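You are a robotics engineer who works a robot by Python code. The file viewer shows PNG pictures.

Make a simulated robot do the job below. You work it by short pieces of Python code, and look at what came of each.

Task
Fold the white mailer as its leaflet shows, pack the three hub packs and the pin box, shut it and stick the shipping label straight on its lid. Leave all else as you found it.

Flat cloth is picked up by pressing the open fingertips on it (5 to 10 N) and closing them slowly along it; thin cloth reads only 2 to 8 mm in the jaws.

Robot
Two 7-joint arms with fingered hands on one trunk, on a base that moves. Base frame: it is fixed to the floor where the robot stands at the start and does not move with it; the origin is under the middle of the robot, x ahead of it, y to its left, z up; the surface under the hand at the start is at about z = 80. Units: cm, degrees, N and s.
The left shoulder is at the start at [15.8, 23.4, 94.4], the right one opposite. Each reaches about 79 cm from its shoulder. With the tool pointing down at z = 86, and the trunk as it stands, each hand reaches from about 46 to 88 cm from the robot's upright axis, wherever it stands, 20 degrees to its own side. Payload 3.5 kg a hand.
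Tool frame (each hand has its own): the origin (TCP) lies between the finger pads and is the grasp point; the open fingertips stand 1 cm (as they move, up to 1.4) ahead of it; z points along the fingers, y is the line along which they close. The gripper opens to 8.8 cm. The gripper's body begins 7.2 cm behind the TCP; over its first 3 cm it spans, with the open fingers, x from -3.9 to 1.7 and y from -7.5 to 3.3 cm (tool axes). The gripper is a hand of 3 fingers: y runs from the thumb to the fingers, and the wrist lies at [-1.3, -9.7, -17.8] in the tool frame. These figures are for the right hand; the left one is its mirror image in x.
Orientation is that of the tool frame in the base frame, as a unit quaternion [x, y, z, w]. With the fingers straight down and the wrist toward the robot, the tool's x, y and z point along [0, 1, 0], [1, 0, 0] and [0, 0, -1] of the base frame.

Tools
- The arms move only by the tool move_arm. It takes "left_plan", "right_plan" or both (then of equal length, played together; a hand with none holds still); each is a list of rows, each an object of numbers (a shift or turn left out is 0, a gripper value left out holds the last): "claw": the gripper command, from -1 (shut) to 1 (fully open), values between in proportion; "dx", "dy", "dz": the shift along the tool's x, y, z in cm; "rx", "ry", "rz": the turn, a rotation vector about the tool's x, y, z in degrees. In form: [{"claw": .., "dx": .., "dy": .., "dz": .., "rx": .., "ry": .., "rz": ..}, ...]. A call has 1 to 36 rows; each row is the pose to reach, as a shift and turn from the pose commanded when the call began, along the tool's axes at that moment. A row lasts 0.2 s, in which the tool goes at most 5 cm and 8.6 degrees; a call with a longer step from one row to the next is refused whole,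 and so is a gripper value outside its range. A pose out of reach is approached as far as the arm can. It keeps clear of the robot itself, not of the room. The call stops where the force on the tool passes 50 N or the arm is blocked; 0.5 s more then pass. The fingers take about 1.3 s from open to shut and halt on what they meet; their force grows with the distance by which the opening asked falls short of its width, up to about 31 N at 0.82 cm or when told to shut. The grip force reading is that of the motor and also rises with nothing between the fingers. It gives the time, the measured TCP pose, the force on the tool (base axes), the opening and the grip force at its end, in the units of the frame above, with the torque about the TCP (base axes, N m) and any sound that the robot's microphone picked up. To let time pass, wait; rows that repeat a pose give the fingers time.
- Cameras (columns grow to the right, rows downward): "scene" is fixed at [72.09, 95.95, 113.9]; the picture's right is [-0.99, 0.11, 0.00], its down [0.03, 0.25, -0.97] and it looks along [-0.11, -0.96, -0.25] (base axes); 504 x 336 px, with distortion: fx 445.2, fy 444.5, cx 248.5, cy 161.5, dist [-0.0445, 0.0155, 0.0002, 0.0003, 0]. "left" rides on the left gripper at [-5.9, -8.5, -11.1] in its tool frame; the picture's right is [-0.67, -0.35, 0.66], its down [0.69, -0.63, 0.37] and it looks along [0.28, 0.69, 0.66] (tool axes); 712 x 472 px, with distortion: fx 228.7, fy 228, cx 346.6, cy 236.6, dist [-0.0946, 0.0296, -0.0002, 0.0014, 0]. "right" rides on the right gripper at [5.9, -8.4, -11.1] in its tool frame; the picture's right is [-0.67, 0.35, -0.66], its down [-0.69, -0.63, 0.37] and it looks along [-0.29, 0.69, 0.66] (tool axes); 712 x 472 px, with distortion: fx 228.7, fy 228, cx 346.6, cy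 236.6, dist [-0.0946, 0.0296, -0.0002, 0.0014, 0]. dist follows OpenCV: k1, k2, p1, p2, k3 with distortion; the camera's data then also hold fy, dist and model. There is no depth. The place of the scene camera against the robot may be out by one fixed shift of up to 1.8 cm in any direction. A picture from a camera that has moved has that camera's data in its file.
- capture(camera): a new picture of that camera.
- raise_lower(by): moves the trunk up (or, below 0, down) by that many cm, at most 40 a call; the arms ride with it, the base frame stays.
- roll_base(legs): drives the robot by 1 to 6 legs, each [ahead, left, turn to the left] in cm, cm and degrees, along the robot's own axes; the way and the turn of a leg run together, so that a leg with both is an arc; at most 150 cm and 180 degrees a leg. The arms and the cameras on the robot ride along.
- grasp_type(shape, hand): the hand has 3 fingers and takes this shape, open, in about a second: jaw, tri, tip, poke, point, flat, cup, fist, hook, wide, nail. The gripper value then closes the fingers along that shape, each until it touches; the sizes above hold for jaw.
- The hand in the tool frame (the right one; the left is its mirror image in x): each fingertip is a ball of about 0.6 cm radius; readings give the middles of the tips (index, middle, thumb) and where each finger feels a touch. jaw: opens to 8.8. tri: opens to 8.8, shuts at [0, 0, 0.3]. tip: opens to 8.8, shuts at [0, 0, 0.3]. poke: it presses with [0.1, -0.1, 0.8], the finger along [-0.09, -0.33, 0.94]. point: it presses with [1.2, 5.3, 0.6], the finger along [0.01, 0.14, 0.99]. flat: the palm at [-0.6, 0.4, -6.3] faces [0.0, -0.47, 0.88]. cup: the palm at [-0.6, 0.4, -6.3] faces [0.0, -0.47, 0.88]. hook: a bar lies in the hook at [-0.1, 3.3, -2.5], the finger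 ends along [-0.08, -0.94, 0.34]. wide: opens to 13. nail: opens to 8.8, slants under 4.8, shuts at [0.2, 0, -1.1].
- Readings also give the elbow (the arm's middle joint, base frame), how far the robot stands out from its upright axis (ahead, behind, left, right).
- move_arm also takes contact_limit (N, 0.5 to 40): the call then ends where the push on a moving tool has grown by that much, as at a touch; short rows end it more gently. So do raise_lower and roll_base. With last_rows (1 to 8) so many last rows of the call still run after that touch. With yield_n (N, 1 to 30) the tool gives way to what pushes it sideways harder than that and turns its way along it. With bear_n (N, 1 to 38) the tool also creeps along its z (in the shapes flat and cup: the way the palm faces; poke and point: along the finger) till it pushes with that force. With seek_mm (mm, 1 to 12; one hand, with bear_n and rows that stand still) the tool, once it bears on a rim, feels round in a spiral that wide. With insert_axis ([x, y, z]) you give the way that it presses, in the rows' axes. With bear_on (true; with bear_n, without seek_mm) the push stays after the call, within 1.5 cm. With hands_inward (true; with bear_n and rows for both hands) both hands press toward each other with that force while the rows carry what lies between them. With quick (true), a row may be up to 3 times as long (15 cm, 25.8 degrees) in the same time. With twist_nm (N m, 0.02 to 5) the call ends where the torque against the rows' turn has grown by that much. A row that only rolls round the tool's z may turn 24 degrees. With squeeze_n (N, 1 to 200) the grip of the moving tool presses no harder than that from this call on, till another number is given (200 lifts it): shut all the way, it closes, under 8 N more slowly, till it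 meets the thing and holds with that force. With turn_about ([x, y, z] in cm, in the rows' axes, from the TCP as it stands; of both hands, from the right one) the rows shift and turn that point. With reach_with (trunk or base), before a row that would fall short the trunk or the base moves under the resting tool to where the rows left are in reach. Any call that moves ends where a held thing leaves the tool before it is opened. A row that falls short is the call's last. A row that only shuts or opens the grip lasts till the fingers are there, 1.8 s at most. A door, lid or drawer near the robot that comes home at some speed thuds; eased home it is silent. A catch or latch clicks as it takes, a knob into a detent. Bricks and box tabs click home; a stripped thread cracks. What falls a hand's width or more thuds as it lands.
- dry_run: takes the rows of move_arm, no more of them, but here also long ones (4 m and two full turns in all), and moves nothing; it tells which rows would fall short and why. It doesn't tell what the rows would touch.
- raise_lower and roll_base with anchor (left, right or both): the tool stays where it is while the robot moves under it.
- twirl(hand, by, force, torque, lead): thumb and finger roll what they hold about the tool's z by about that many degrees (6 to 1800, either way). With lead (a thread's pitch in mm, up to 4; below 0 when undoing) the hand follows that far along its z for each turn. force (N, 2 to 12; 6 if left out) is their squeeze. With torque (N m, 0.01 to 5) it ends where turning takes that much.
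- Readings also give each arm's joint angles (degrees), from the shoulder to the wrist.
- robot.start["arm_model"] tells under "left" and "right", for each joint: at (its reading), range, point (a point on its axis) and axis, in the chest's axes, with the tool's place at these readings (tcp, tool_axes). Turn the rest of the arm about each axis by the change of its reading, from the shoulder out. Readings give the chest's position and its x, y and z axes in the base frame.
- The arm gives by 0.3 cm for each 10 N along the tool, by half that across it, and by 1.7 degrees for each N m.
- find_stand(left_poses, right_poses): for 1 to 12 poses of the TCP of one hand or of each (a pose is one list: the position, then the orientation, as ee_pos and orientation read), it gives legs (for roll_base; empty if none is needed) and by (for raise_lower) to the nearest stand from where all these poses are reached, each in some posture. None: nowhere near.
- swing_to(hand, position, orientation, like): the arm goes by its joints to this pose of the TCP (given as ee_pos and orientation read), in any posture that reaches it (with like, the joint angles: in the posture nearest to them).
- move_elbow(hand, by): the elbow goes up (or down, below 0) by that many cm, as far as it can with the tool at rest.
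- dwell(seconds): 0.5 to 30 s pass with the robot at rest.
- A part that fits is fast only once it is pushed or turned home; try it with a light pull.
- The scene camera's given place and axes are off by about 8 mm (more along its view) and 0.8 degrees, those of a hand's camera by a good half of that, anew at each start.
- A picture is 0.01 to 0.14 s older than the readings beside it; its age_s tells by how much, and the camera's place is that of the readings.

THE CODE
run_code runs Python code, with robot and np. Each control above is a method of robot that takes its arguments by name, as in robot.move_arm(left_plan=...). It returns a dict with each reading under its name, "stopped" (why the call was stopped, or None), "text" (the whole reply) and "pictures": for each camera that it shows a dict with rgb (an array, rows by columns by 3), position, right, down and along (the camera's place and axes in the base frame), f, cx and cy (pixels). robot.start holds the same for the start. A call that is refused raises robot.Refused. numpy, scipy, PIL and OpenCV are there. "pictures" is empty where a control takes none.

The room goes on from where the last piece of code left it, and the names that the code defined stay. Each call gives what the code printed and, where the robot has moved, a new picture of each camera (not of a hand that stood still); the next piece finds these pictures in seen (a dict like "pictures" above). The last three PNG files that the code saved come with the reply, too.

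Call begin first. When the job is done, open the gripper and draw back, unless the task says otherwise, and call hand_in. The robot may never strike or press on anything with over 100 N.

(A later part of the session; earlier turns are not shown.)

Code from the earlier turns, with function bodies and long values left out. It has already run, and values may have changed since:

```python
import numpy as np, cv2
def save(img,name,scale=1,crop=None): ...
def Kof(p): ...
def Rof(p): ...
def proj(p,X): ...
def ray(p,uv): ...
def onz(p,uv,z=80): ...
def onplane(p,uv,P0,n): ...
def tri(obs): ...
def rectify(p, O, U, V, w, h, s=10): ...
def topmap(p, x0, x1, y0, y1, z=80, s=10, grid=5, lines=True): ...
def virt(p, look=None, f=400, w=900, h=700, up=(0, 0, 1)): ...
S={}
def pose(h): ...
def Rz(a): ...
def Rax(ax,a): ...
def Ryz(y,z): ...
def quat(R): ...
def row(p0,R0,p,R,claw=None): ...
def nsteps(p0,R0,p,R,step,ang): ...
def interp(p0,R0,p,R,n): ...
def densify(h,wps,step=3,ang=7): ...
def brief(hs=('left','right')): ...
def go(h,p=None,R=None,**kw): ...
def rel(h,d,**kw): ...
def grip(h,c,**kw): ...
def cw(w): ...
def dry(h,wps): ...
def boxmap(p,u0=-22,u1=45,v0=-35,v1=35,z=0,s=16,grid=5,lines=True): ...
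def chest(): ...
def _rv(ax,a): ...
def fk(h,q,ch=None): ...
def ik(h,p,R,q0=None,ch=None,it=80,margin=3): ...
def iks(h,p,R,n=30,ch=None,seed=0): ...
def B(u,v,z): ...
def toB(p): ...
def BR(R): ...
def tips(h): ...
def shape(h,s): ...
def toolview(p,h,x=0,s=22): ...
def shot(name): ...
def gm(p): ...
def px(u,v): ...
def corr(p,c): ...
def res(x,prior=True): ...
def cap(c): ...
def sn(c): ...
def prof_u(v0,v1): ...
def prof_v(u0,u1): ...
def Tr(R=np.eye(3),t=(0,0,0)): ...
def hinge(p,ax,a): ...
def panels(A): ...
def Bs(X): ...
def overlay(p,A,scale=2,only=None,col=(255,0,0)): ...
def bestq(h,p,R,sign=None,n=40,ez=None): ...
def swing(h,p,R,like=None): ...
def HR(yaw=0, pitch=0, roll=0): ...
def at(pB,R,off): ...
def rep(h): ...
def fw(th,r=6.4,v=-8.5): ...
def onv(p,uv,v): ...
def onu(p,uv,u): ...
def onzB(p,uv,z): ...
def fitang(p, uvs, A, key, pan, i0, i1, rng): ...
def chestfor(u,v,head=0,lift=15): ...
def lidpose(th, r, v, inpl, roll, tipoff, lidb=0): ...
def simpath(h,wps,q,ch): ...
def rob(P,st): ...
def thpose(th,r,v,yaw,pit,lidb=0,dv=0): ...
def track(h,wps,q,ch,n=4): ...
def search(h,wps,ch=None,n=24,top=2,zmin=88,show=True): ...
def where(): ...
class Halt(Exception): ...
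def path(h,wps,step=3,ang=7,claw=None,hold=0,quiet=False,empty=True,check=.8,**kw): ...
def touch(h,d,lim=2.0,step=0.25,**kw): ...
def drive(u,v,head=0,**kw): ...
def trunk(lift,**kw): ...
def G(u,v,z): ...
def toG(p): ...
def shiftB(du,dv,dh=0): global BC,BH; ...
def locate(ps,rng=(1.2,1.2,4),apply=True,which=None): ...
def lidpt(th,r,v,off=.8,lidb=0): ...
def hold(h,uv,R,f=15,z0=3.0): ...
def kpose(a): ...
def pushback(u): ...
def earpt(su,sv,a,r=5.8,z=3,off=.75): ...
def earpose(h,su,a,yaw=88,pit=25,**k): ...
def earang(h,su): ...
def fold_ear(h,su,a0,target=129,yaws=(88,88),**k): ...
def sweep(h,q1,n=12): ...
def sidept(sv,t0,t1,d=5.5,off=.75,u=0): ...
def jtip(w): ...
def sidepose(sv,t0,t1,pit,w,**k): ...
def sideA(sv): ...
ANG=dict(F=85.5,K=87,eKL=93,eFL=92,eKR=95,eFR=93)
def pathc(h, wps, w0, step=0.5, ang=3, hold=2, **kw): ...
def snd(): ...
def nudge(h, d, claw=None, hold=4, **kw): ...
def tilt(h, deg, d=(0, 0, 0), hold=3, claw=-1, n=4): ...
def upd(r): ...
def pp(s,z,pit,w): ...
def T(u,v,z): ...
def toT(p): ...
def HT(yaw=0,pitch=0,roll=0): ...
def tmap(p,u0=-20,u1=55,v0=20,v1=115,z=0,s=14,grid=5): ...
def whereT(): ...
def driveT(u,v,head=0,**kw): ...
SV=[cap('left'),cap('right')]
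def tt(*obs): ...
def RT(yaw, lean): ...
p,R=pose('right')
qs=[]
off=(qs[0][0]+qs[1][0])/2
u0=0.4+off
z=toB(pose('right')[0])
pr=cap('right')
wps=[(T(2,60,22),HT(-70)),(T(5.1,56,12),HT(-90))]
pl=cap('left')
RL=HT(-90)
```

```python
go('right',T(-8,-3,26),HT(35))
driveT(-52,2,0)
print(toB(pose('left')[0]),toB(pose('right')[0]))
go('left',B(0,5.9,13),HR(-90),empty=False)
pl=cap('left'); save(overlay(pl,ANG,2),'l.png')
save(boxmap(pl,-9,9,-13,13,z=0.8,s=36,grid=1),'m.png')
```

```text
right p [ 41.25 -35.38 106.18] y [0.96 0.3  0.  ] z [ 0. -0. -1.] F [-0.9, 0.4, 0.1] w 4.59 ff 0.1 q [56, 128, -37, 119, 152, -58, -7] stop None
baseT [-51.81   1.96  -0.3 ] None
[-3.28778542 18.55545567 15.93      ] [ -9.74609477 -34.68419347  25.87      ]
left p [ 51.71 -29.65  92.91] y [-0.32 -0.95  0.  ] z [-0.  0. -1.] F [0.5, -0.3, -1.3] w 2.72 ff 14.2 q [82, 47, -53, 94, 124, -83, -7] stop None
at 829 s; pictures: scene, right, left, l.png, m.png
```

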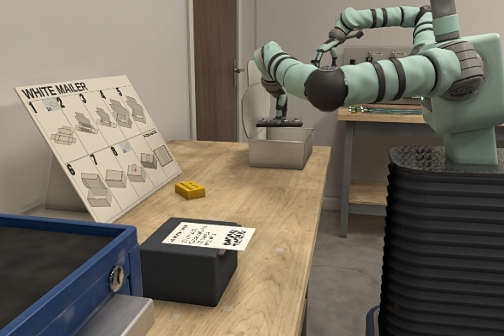

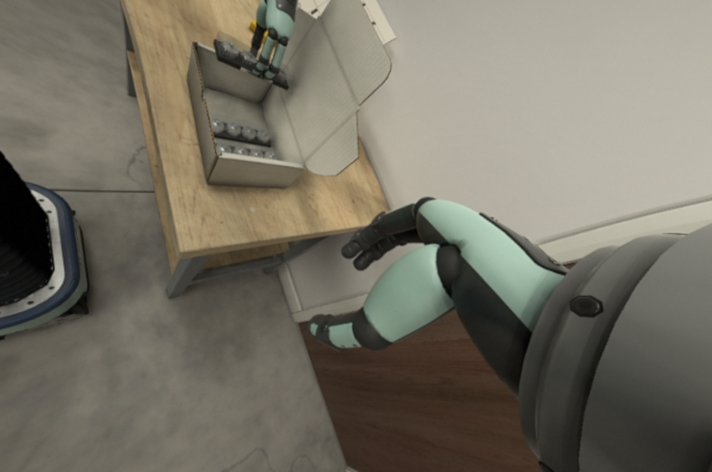

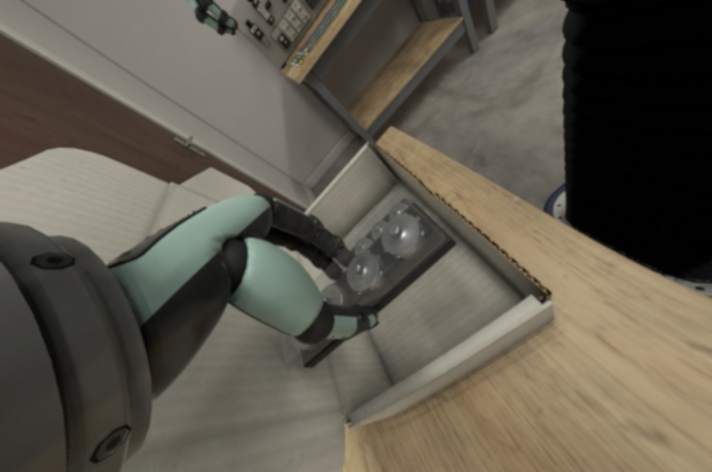

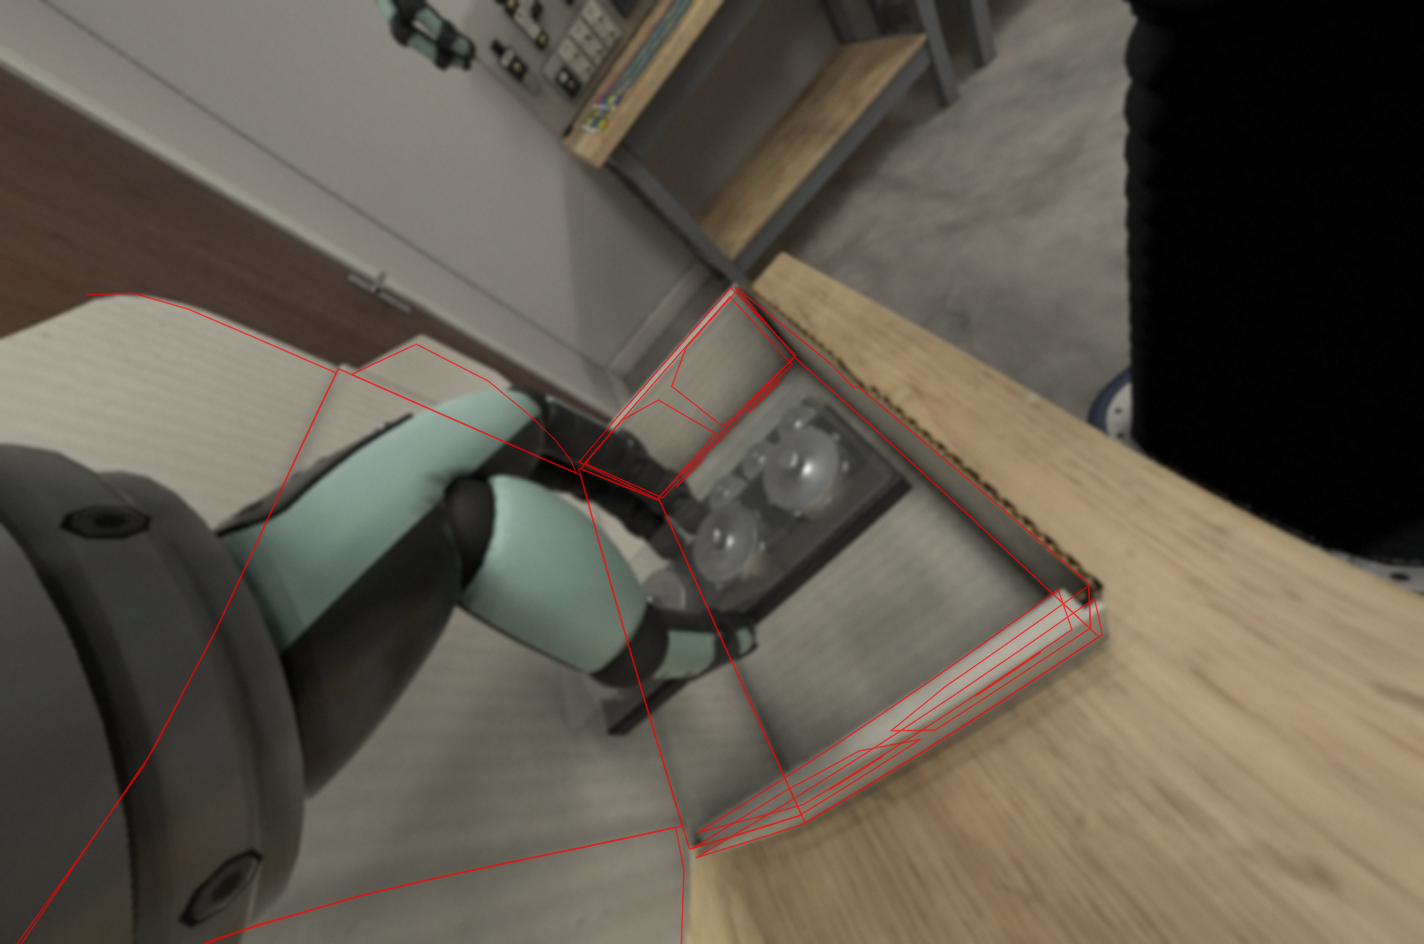

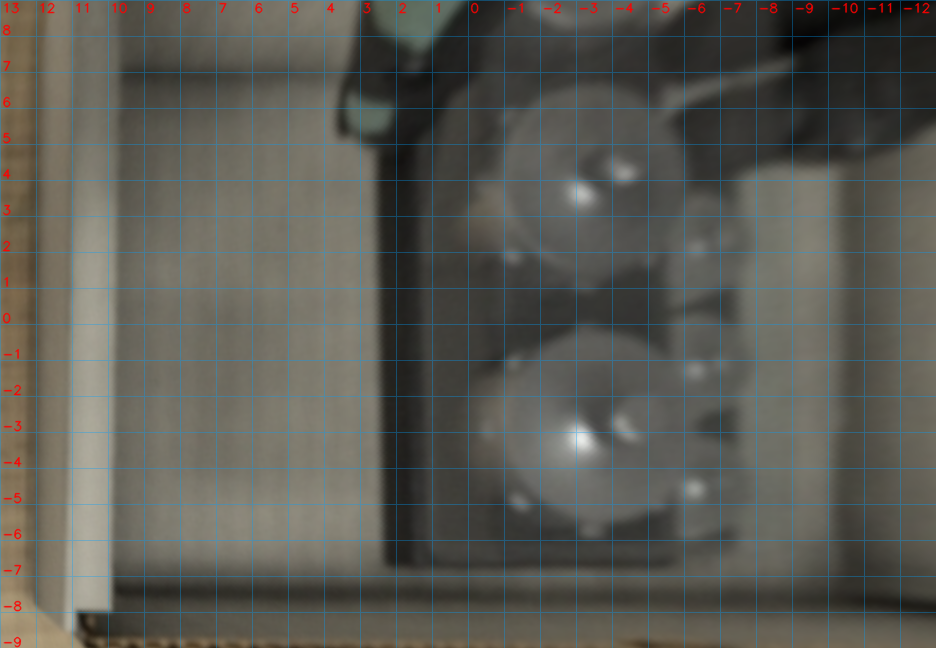

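```python
p,R=pose('left')
qs=[]
for uv in [(455,243.5),(306,366.5)]:
    q=onz(pl,np.array(uv),p[2]-1.45); qs.append(R.T@(q-p)); print(qs[-1].round(2))
off=(qs[0][0]+qs[1][0])/2; print(off)
u0=0.3-off
go('left',B(u0,5.8,10.5),HR(-90),empty=False)
try: go('left',B(u0,5.8,1.2),HR(-90),empty=False,step=0.5,contact_limit=3)
except Halt as e: print('halt')
z=toB(pose('left')[0]); print(z)
save(cap('left')['rgb'],'l0.png',1.5)
if z[2]<2.5:
    try: go('left',B(u0,2.6,z[2]+0.1),HR(-90),empty=False,step=0.3,contact_limit=5)
    except Halt as e: print('halt2',e)
    print(toB(pose('left')[0]))
save(overlay(cap('left'),ANG,1.5),'l.png');save(overlay(cap('right'),ANG,1.5),'r.png')
```

```text
[-6.33 -2.08  1.47]
[ 6.67 -2.03  1.42]
0.1712560975553985
left p [ 51.83 -29.68  90.25] y [-0.32 -0.95 -0.  ] z [ 0.  0. -1.] F [0.2, 0.3, -1.3] w 2.72 ff 14.1 q [79, 46, -53, 94, 121, -81, -9] stop None
left p [ 51.89 -29.66  81.83] y [-0.32 -0.95  0.  ] z [-0. -0. -1.] F [0.4, -0.7, 0.5] w 2.75 ff 14.0 q [70, 42, -54, 90, 113, -76, -18] stop stopped in row 19 (left hand): the force on the tool changed by as much as was asked; the commanded pose now lies on the row's line, as far along as the tool got
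halt
[0.10042047 5.78940456 1.83      ]
left p [ 51.23 -32.65  82.  ] y [-0.32 -0.95  0.  ] z [-0. -0. -1.] F [-1.3, 1.2, -1.1] w 2.75 ff 13.4 q [72, 38, -56, 88, 111, -75, -15] stop None
[0.42843929 2.74504853 2.        ]
at 837 s; pictures: scene, left, l0.png, l.png, r.png
```

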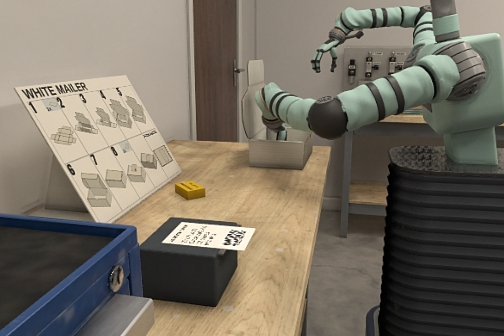

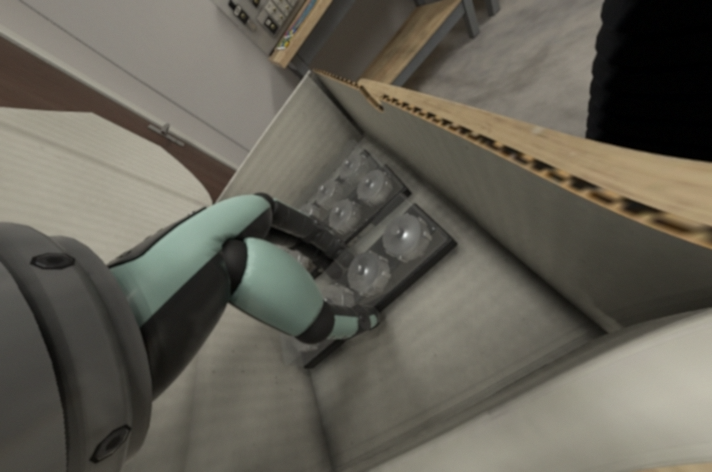

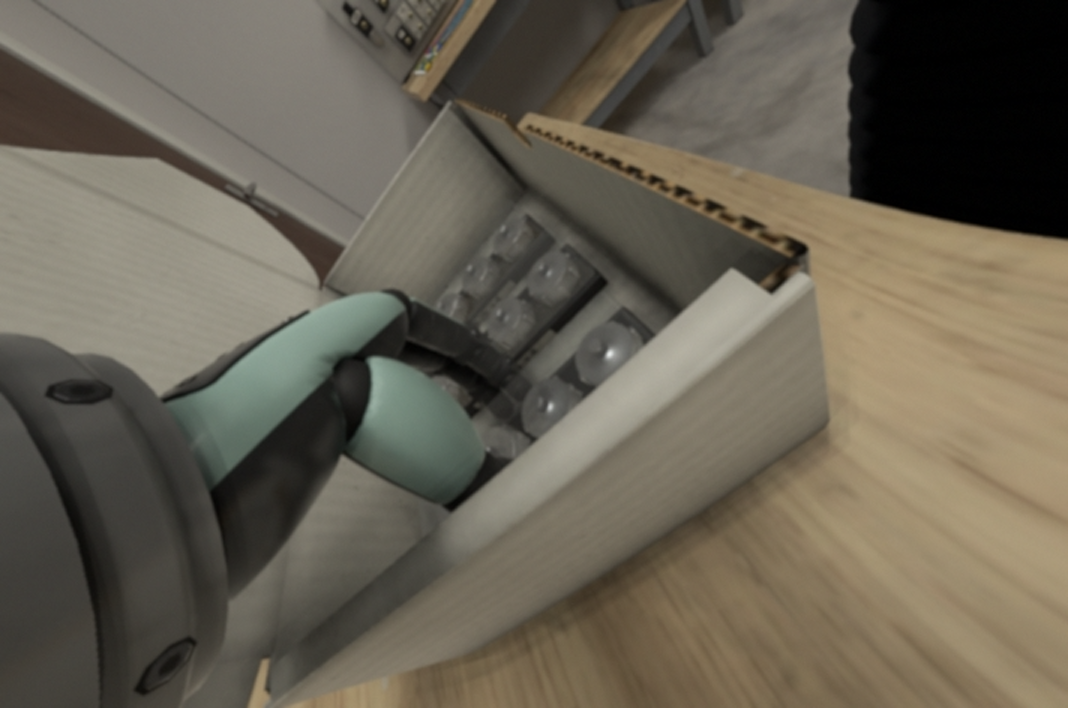

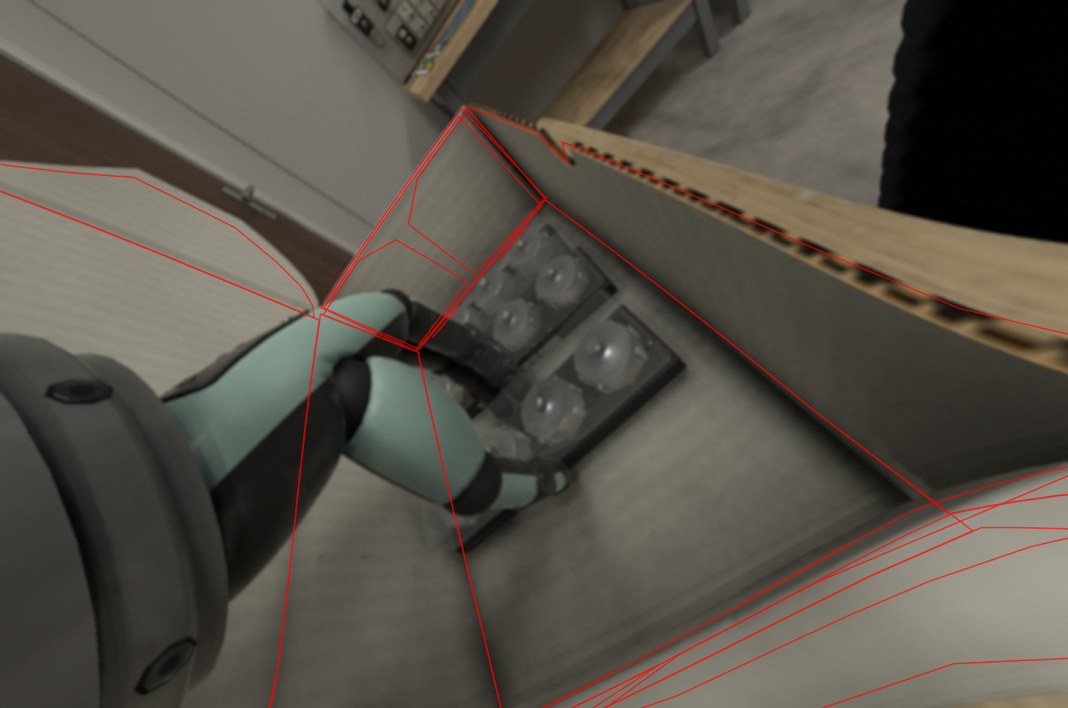

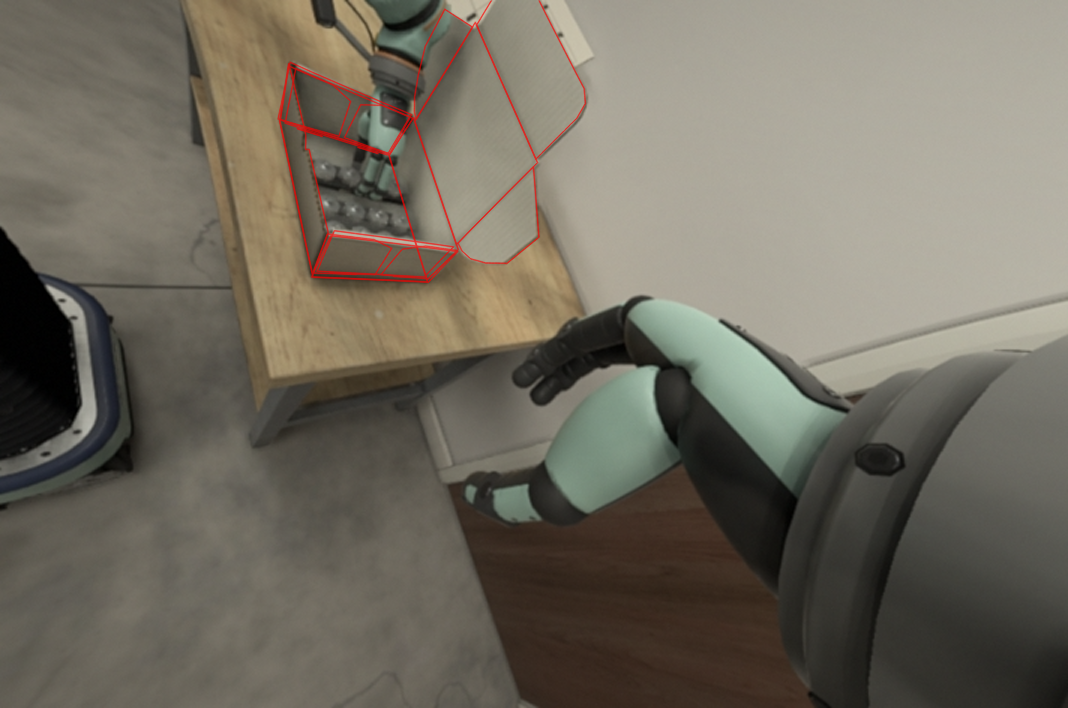

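```python
try: touch('left',np.array([0,0,-0.5]),lim=2)
except Halt as e: print(e)
print(toB(pose('left')[0]))
grip('left',cw(4.0))
go('left',B(0.2,2.7,6),HR(-90),step=0.8,check=1.5)
go('left',B(-1,-3,20),HR(-90),check=1.5)
pl=cap('left'); save(overlay(pl,ANG,1.5),'l.png')
save(boxmap(pl,-9,9,-13,13,z=0.8,s=36,grid=1),'m.png')
```

```text
left p [ 51.09 -32.82  81.89] y [-0.32 -0.95  0.  ] z [-0. -0. -1.] F [-0.3, -0.4, 0.1] w 2.75 ff 14.2 q [72, 38, -56, 88, 111, -75, -15] stop stopped in row 2 (left hand): the force on the tool changed by as much as was asked; the commanded pose now lies on the row's line, as far along as the tool got
[0.34996517 2.53927727 1.89      ]
left p [ 51.09 -32.81  81.91] y [-0.32 -0.95  0.  ] z [-0. -0. -1.] F [0.0, 1.5, 0.2] w 4.17 ff 0.0 q [72, 38, -56, 87, 111, -75, -15] stop None
left p [ 50.94 -32.5   85.99] y [-0.32 -0.95  0.  ] z [-0. -0. -1.] F [-0.5, 0.7, 0.0] w 3.95 ff 0.0 q [76, 40, -55, 90, 115, -78, -11] stop None
left p [ 47.97 -37.65 100.  ] y [-0.33 -0.94 -0.  ] z [ 0.  0. -1.] F [0.9, 1.1, -0.9] w 3.95 ff 0.1 q [95, 37, -54, 87, 126, -86, 3] stop None
at 842 s; pictures: scene, left, l.png, m.png
```

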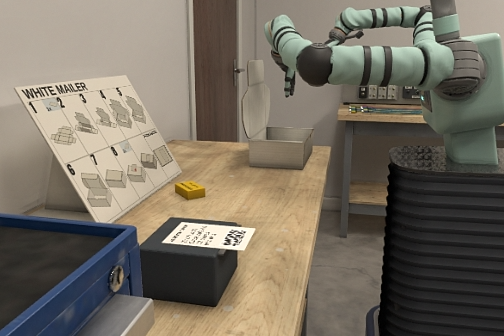

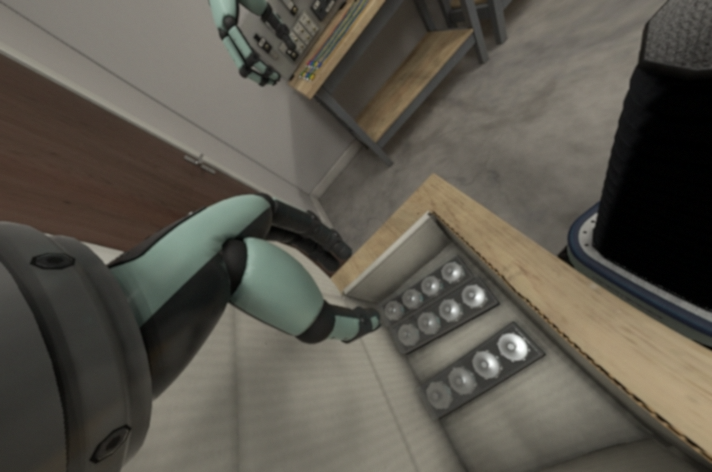

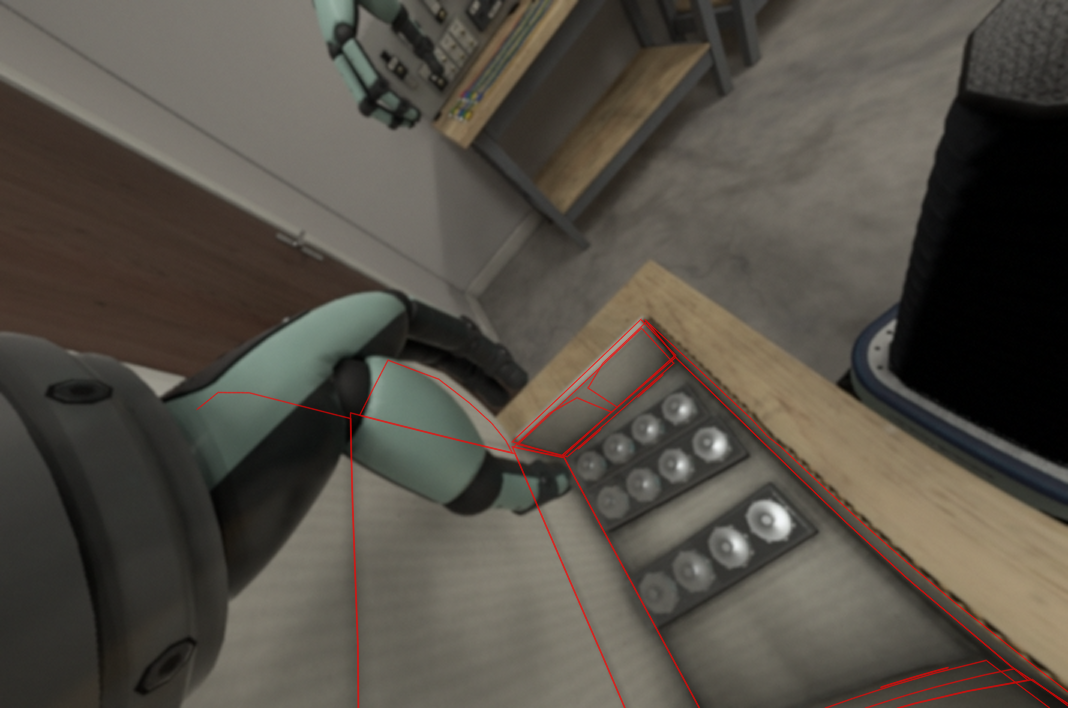

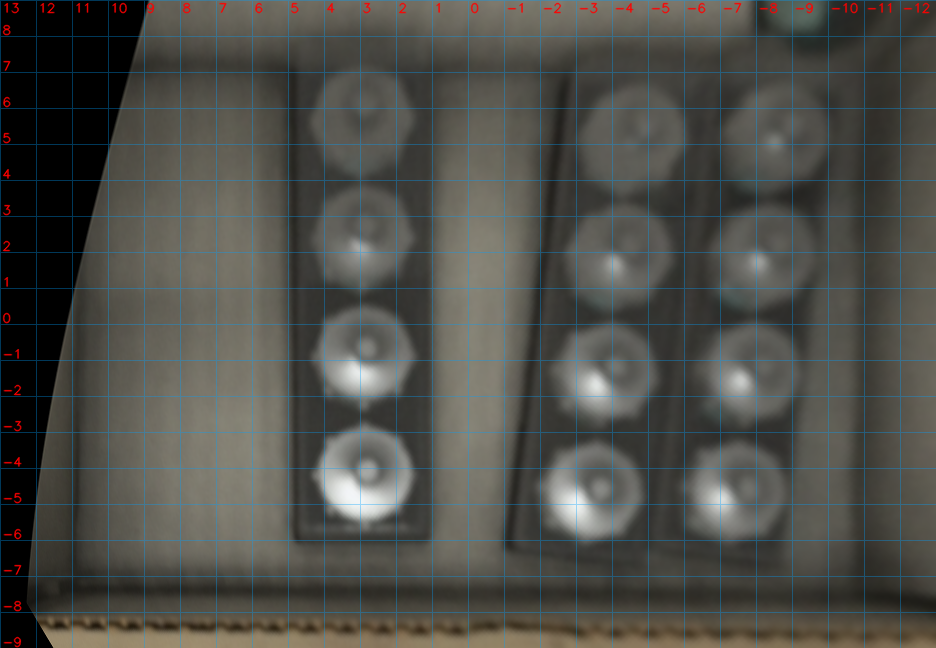

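```python
go('left',B(-6,14,24),HR(-50))
driveT(-49,20,0)
print(toT(pose('left')[0]),toT(pose('right')[0]))
wps=[(T(13,42,12),HT(-44))]
print(dry('left',wps+[(T(16.2,39.5,1.4),HT(-44))]))
path('left',wps,claw=1)
pl=cap('left'); PB1=pl; save(pl['rgb'],'l.png',2)
save(tmap(pl,9,25,31,47,z=2.3,s=45,grid=1),'m.png')
save(tmap(SV[0],9,25,31,47,z=2.3,s=45,grid=1),'m2.png')
```

```text
left p [ 48.52 -19.77 103.97] y [ 0.37 -0.93  0.01] z [ 0.01 -0.   -1.  ] F [1.1, 0.5, 0.4] w 3.95 ff 0.1 q [92, 77, -52, 124, 117, -78, 45] stop None
baseT [-48.7  20.1  -0.1] None
[-3.09103911 32.58762159 23.76      ] [ -7.37557277 -15.99391473  26.02      ]
every row is in reach
left fingertips at the last pose, as now bent (base frame): [[78.1, -5.1, 81.2], [79.3, -4.4, 81.2], [76.1, -0.2, 81.2]]
left p [75.04  0.73 91.85] y [ 0.47 -0.88 -0.  ] z [-0. -0. -1.] F [-0.1, -0.8, 0.4] w 8.16 ff 0.1 q [76, 66, -54, 88, 109, -69, 12] stop None
at 849 s; pictures: scene, right, left, l.png, m.png, m2.png
```

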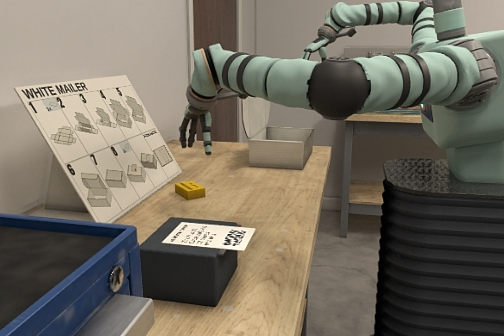

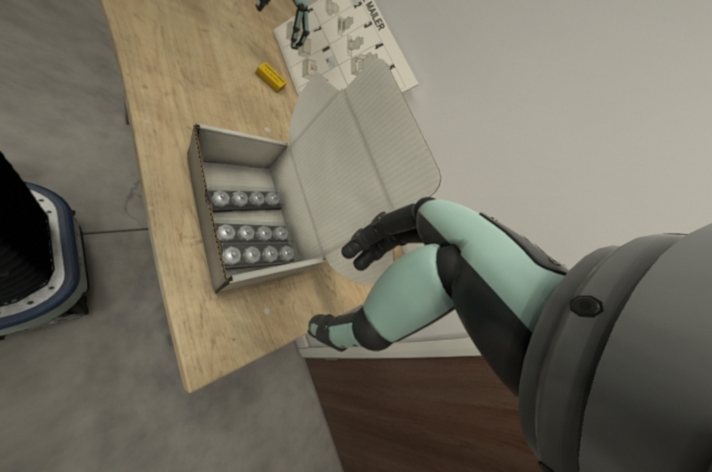

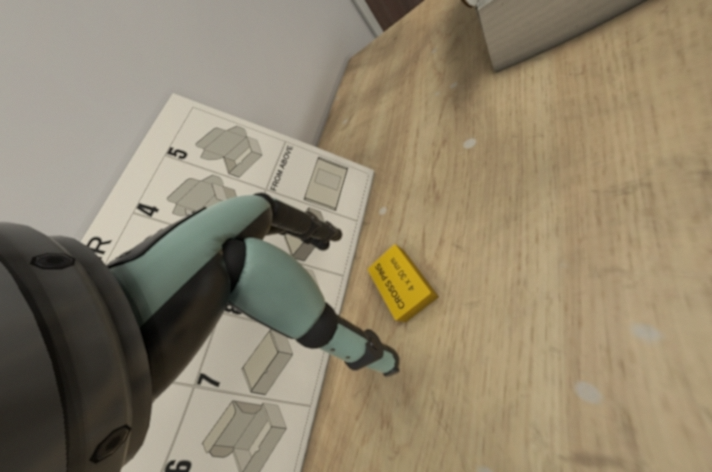

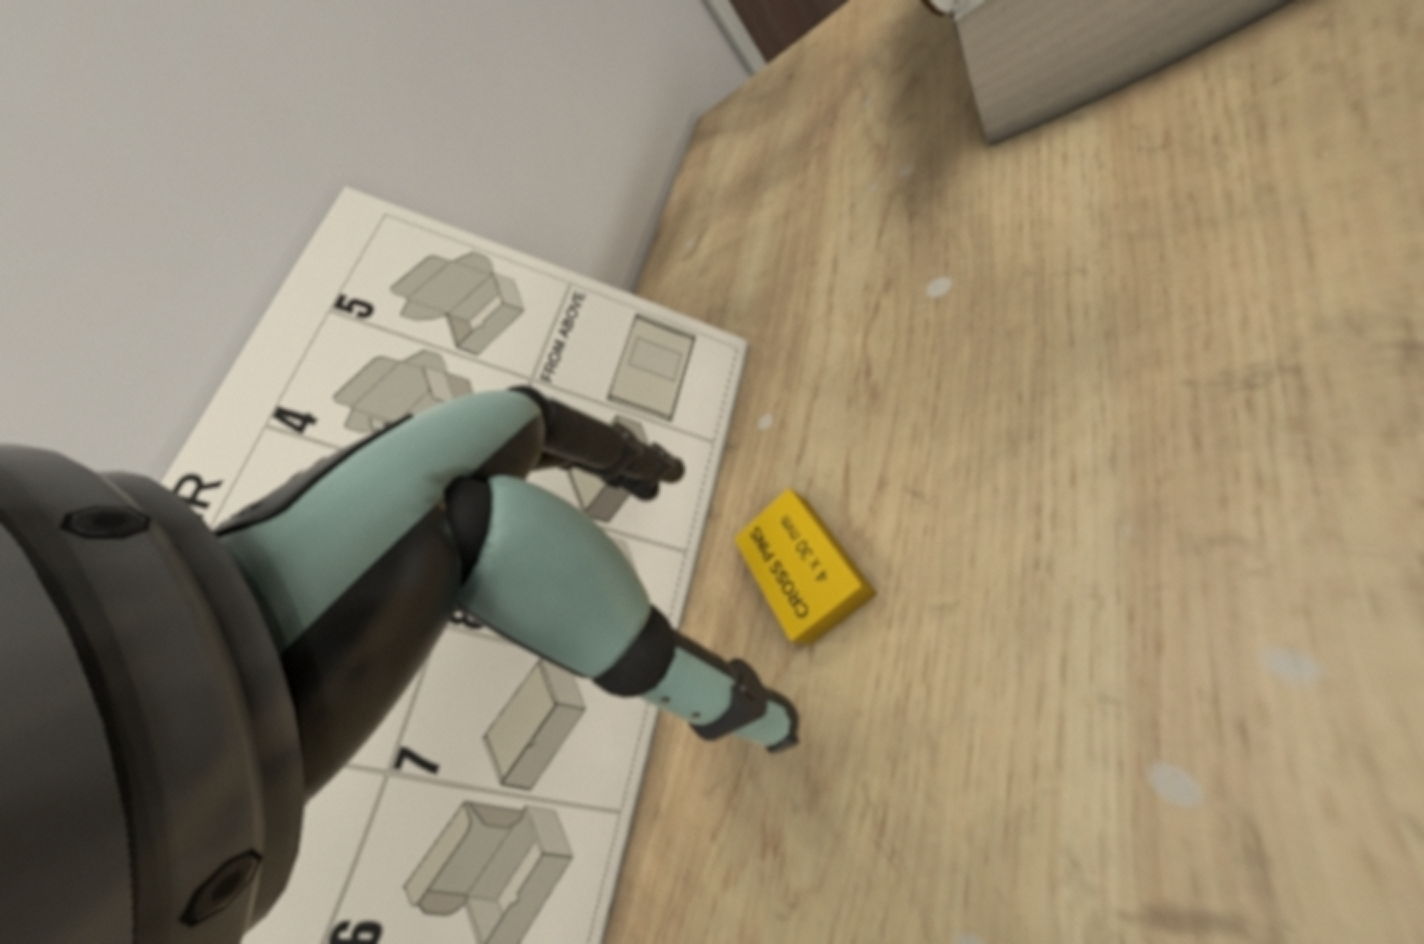

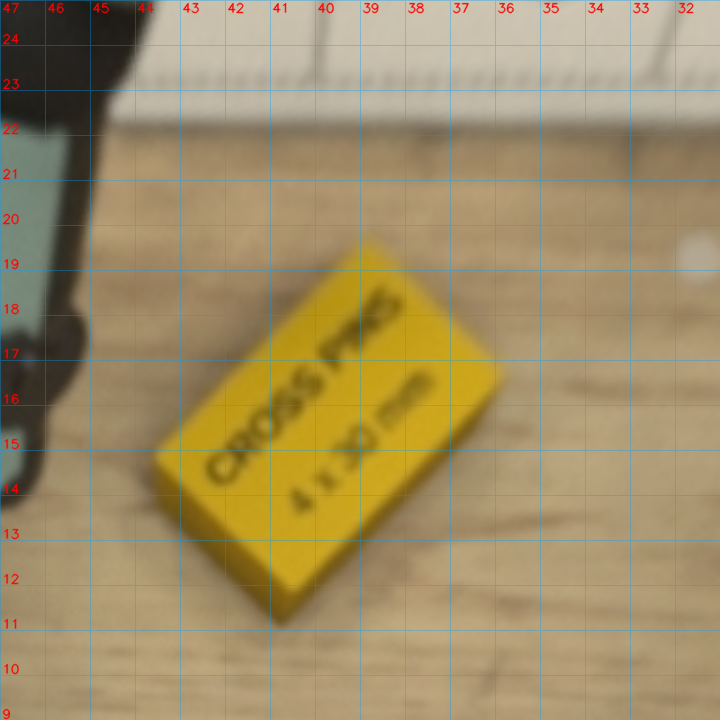

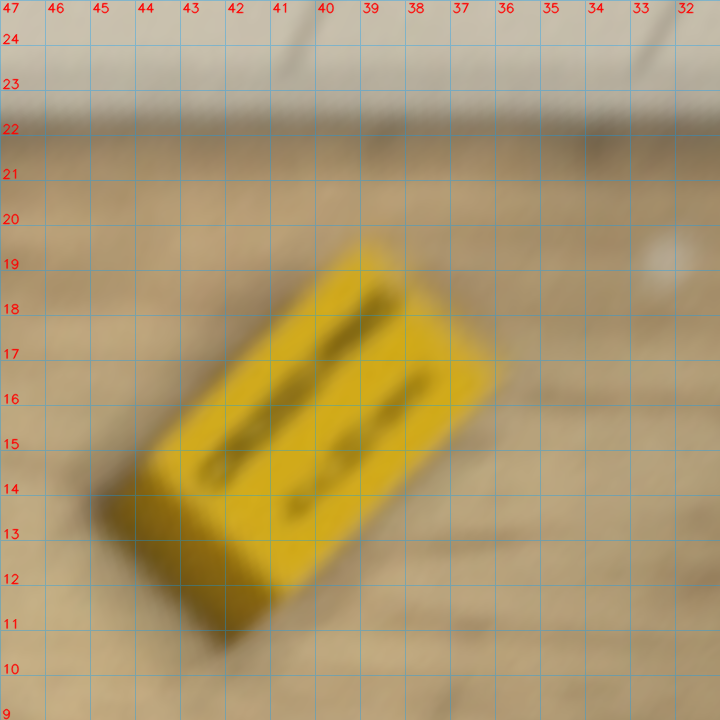

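```python
RP=HT(-44.7)
go('left',T(15.8,39.7,5),RP,step=2)
go('left',T(15.8,39.7,1.6),RP,step=0.5,contact_limit=4)
grip('left',-1,squeeze_n=12)
print(S.get('left_touch'))
go('left',T(15.8,39.7,3.3),RP,step=0.5,empty=False)
go('left',T(2,34,15),HT(-25),step=2,empty=False)
print(S['left_width'])
driveT(-53,-2,0)
print(toB(pose('left')[0]),toB(pose('right')[0]))
print(dry('left',[(B(0.3,7.2,13),HR(0)),(B(0.3,7.2,1.8),HR(0))]))
go('left',B(0.3,7.2,13),HR(0),empty=False)
pl=cap('left'); save(overlay(pl,ANG,2),'l.png')
```

```text
left p [77.13 -2.12 85.4 ] y [ 0.47 -0.88  0.  ] z [ 0.  0. -1.] F [-0.4, 0.5, -0.7] w 8.16 ff 0.1 q [73, 56, -55, 78, 103, -63, 6] stop None
left p [77.05 -1.92 81.45] y [ 0.46 -0.89  0.  ] z [ 0.  0. -1.] F [-0.3, -0.3, 1.2] w 8.16 ff 0.0 q [70, 54, -55, 76, 100, -60, 2] stop None
left p [77.05 -1.93 81.48] y [ 0.46 -0.89  0.  ] z [ 0.  0. -1.] F [-0.5, 0.0, 0.9] w 7.11 ff 11.9 q [70, 54, -55, 76, 100, -60, 2] stop None
[[-0.59, 3.6, -0.74], [0.9, 3.73, 0.39], [-0.12, -3.22, 0.24]]
left p [76.95 -2.18 83.29] y [ 0.46 -0.89  0.  ] z [ 0.  0. -1.] F [0.2, -0.5, 0.0] w 7.19 ff 12.4 q [72, 55, -55, 77, 101, -62, 4] stop None
left p [62.24 -3.41 95.02] y [ 0.74 -0.68 -0.  ] z [-0.  0. -1.] F [-0.1, 0.5, -1.7] w 7.07 ff 12.5 q [85, 71, -60, 123, 90, -80, 74] stop None
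7.07
baseT [-53.59  -1.76   0.1 ] None
[-2.5611384  12.10011802 15.12      ] [-11.07997553 -38.24555025  25.87      ]
every row is in reach
left fingertips at the last pose, as now bent (base frame): [[56.5, -30.1, 81.4], [56.8, -28.7, 81.4], [49.2, -27.1, 81.4]]
left p [ 52.67 -28.26  93.03] y [ 0.95 -0.32  0.  ] z [ 0.  0. -1.] F [0.9, 0.2, -0.5] w 6.76 ff 12.2 q [94, 55, -71, 115, 87, -100, 113] stop None
at 864 s; pictures: scene, right, left, l.png
```

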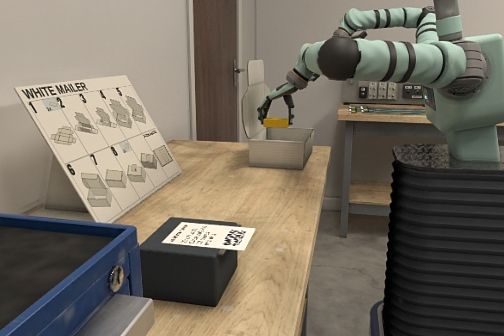

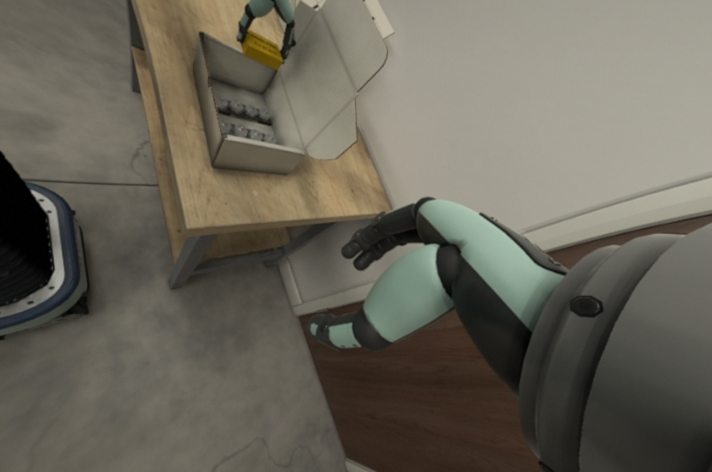

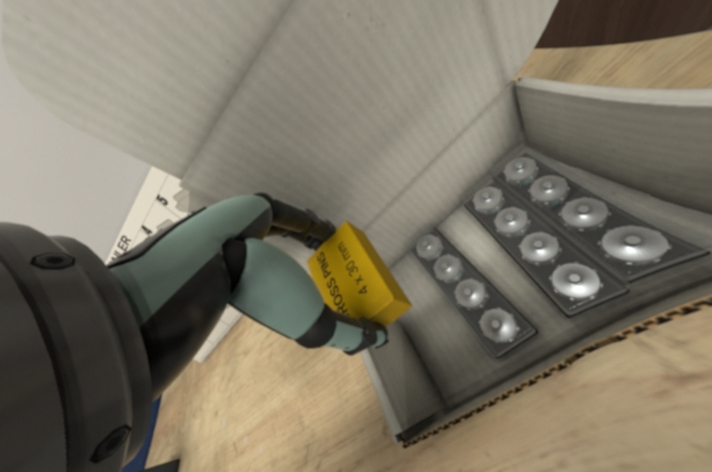

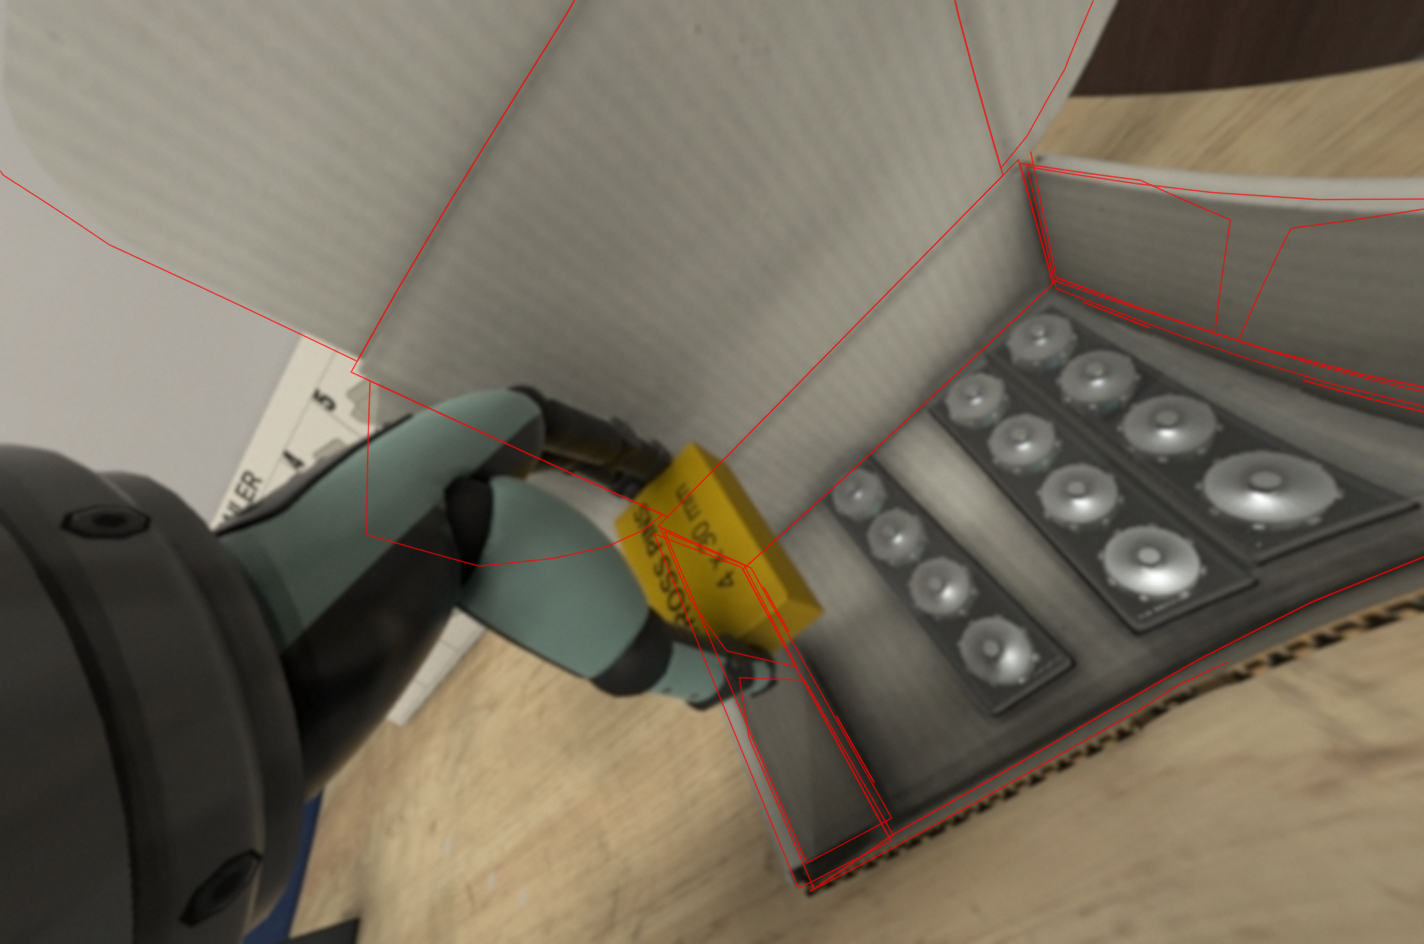

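```python
try: go('left',B(0.3,7.5,1.3),HR(0),empty=False,step=0.5,contact_limit=3)
except Halt as e: print('halt')
z=toB(pose('left')[0]); print(z)
save(cap('left')['rgb'],'l0.png',1.5)
if z[2]<2.6:
    try: go('left',B(0.3,6.3,z[2]+0.05),HR(0),empty=False,step=0.3,contact_limit=4)
    except Halt as e: print('halt2',e)
    print(toB(pose('left')[0]))
save(overlay(cap('left'),ANG,1.5),'l.png')
```

```text
left p [ 52.65 -28.07  81.82] y [ 0.95 -0.32  0.  ] z [ 0.   -0.01 -1.  ] F [-0.9, -0.1, 0.2] w 7.11 ff 12.2 q [81, 50, -75, 112, 67, -92, 113] stop stopped in row 24 (left hand): the force on the tool changed by as much as was asked; the commanded pose now lies on the row's line, as far along as the tool got
halt
[0.31366096 7.53875544 1.82      ]
left p [ 52.26 -29.35  81.99] y [ 0.95 -0.32 -0.  ] z [-0. -0. -1.] F [-0.2, 0.3, -0.3] w 7.12 ff 12.2 q [82, 48, -75, 111, 68, -93, 114] stop None
[0.35223665 6.20121594 1.99      ]
at 871 s; pictures: scene, left, l0.png, l.png
```

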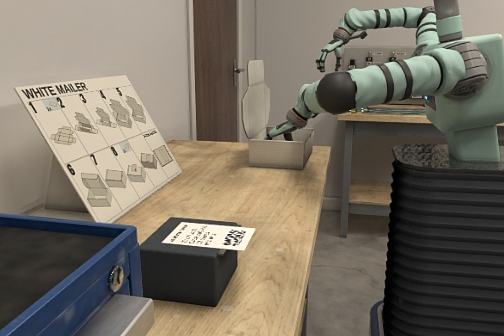

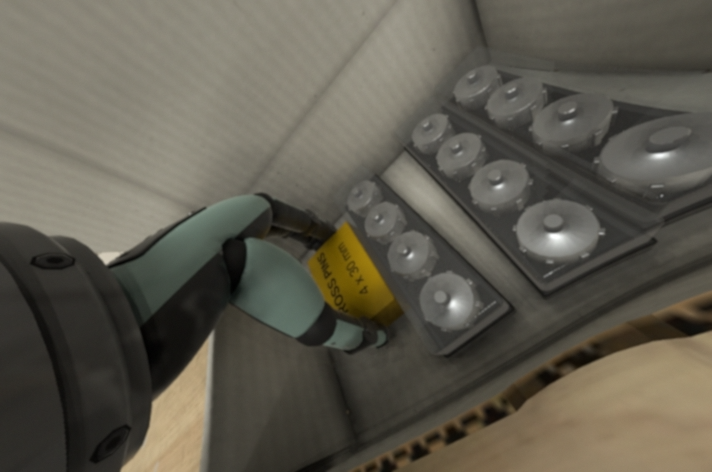

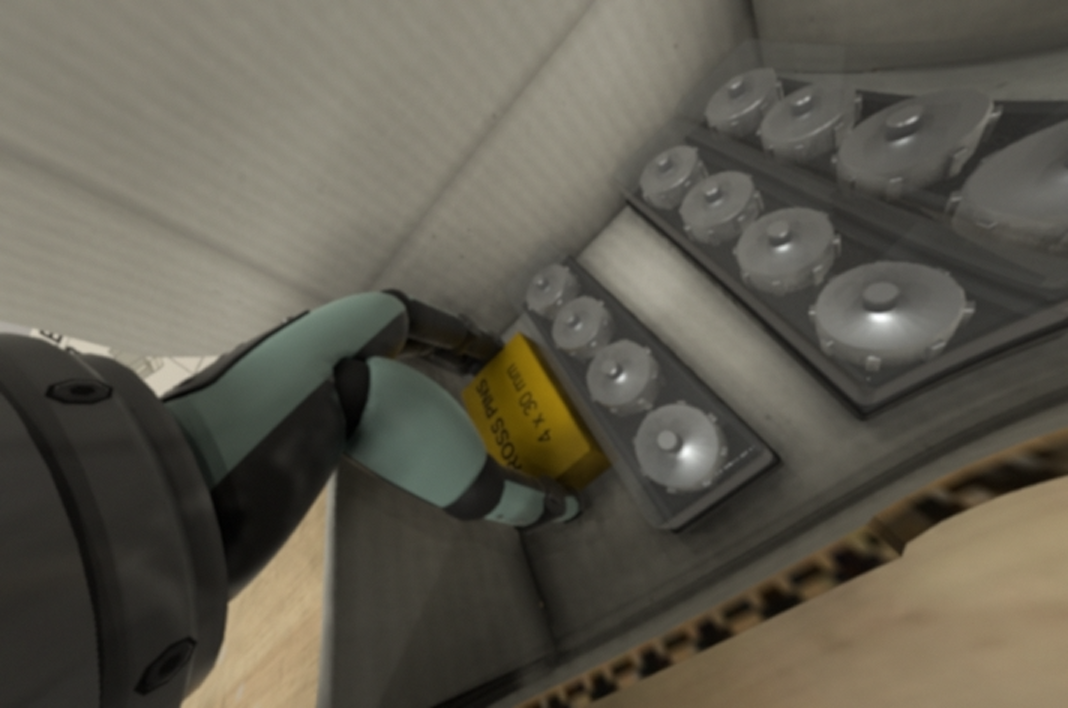

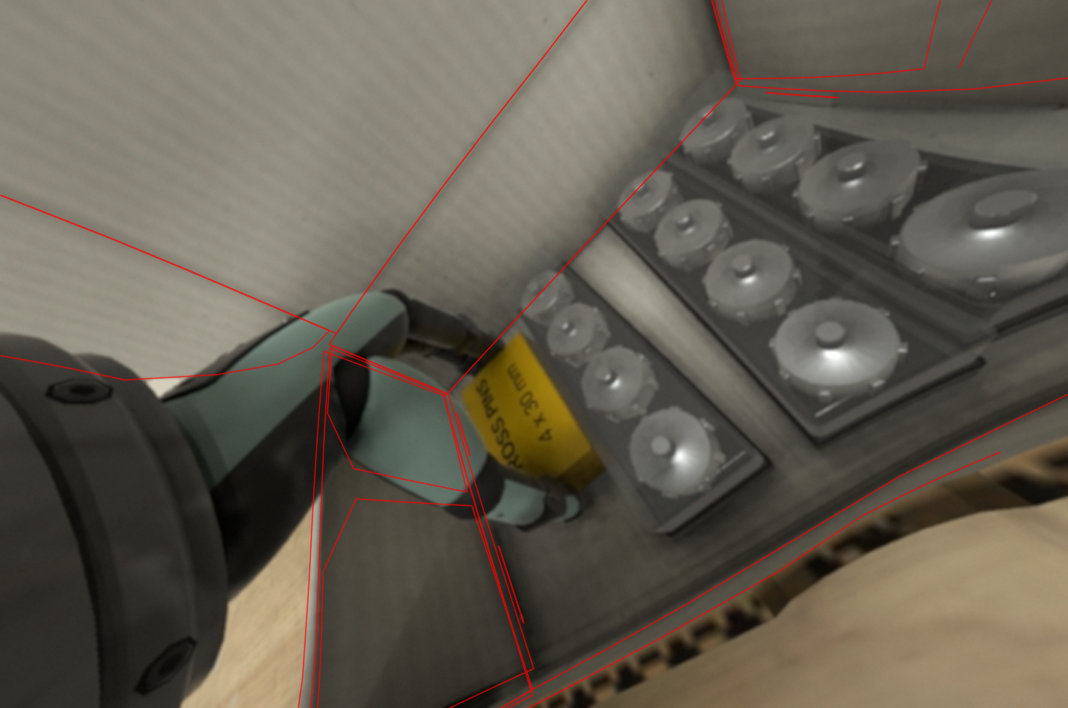

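```python
grip('left',cw(8.0))
go('left',B(0.3,6.2,6),HR(0),step=0.8,check=1.5,contact_limit=4)
go('left',B(-1,6.2,19),HR(0),check=1.5)
go('left',B(-2,-3,20),HR(-80))
pl=cap('left'); save(overlay(pl,ANG,1.5),'l.png')
save(boxmap(pl,-9,9,-13,13,z=0.8,s=36,grid=1),'m.png')
# leaflet close view from the pin-box picture
import cv2
im=PB1['rgb']
src=np.float32([[569,283],[740,347],[713,441],[531,386]])/2-0.25
dst=np.float32([[500,100],[500,700],[100,700],[100,100]])
H=cv2.getPerspectiveTransform(src,dst)
save(cv2.warpPerspective(im,H,(600,780),flags=cv2.INTER_CUBIC),'leaf.png')
```

```text
left p [ 52.26 -29.35  82.  ] y [ 0.95 -0.32 -0.  ] z [-0. -0. -1.] F [-0.8, -0.6, -0.4] w 7.96 ff 0.0 q [82, 48, -75, 111, 68, -93, 114] stop None
left p [ 52.05 -29.28  85.97] y [ 0.95 -0.32 -0.01] z [-0.    0.01 -1.  ] F [0.4, -0.5, 0.1] w 7.94 ff 0.0 q [86, 50, -74, 113, 76, -97, 114] stop None
left p [ 51.01 -29.12  99.04] y [ 0.95 -0.32  0.  ] z [ 0.  0. -1.] F [0.2, 1.0, -0.4] w 7.94 ff 0.0 q [102, 55, -68, 116, 98, -106, 116] stop None
left p [ 47.06 -37.22 100.02] y [-0.14 -0.99  0.  ] z [-0. -0. -1.] F [-0.6, 0.7, 0.8] w 7.94 ff 0.1 q [90, 42, -49, 94, 119, -88, 15] stop None
at 878 s; pictures: scene, left, l.png, m.png, leaf.png
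```

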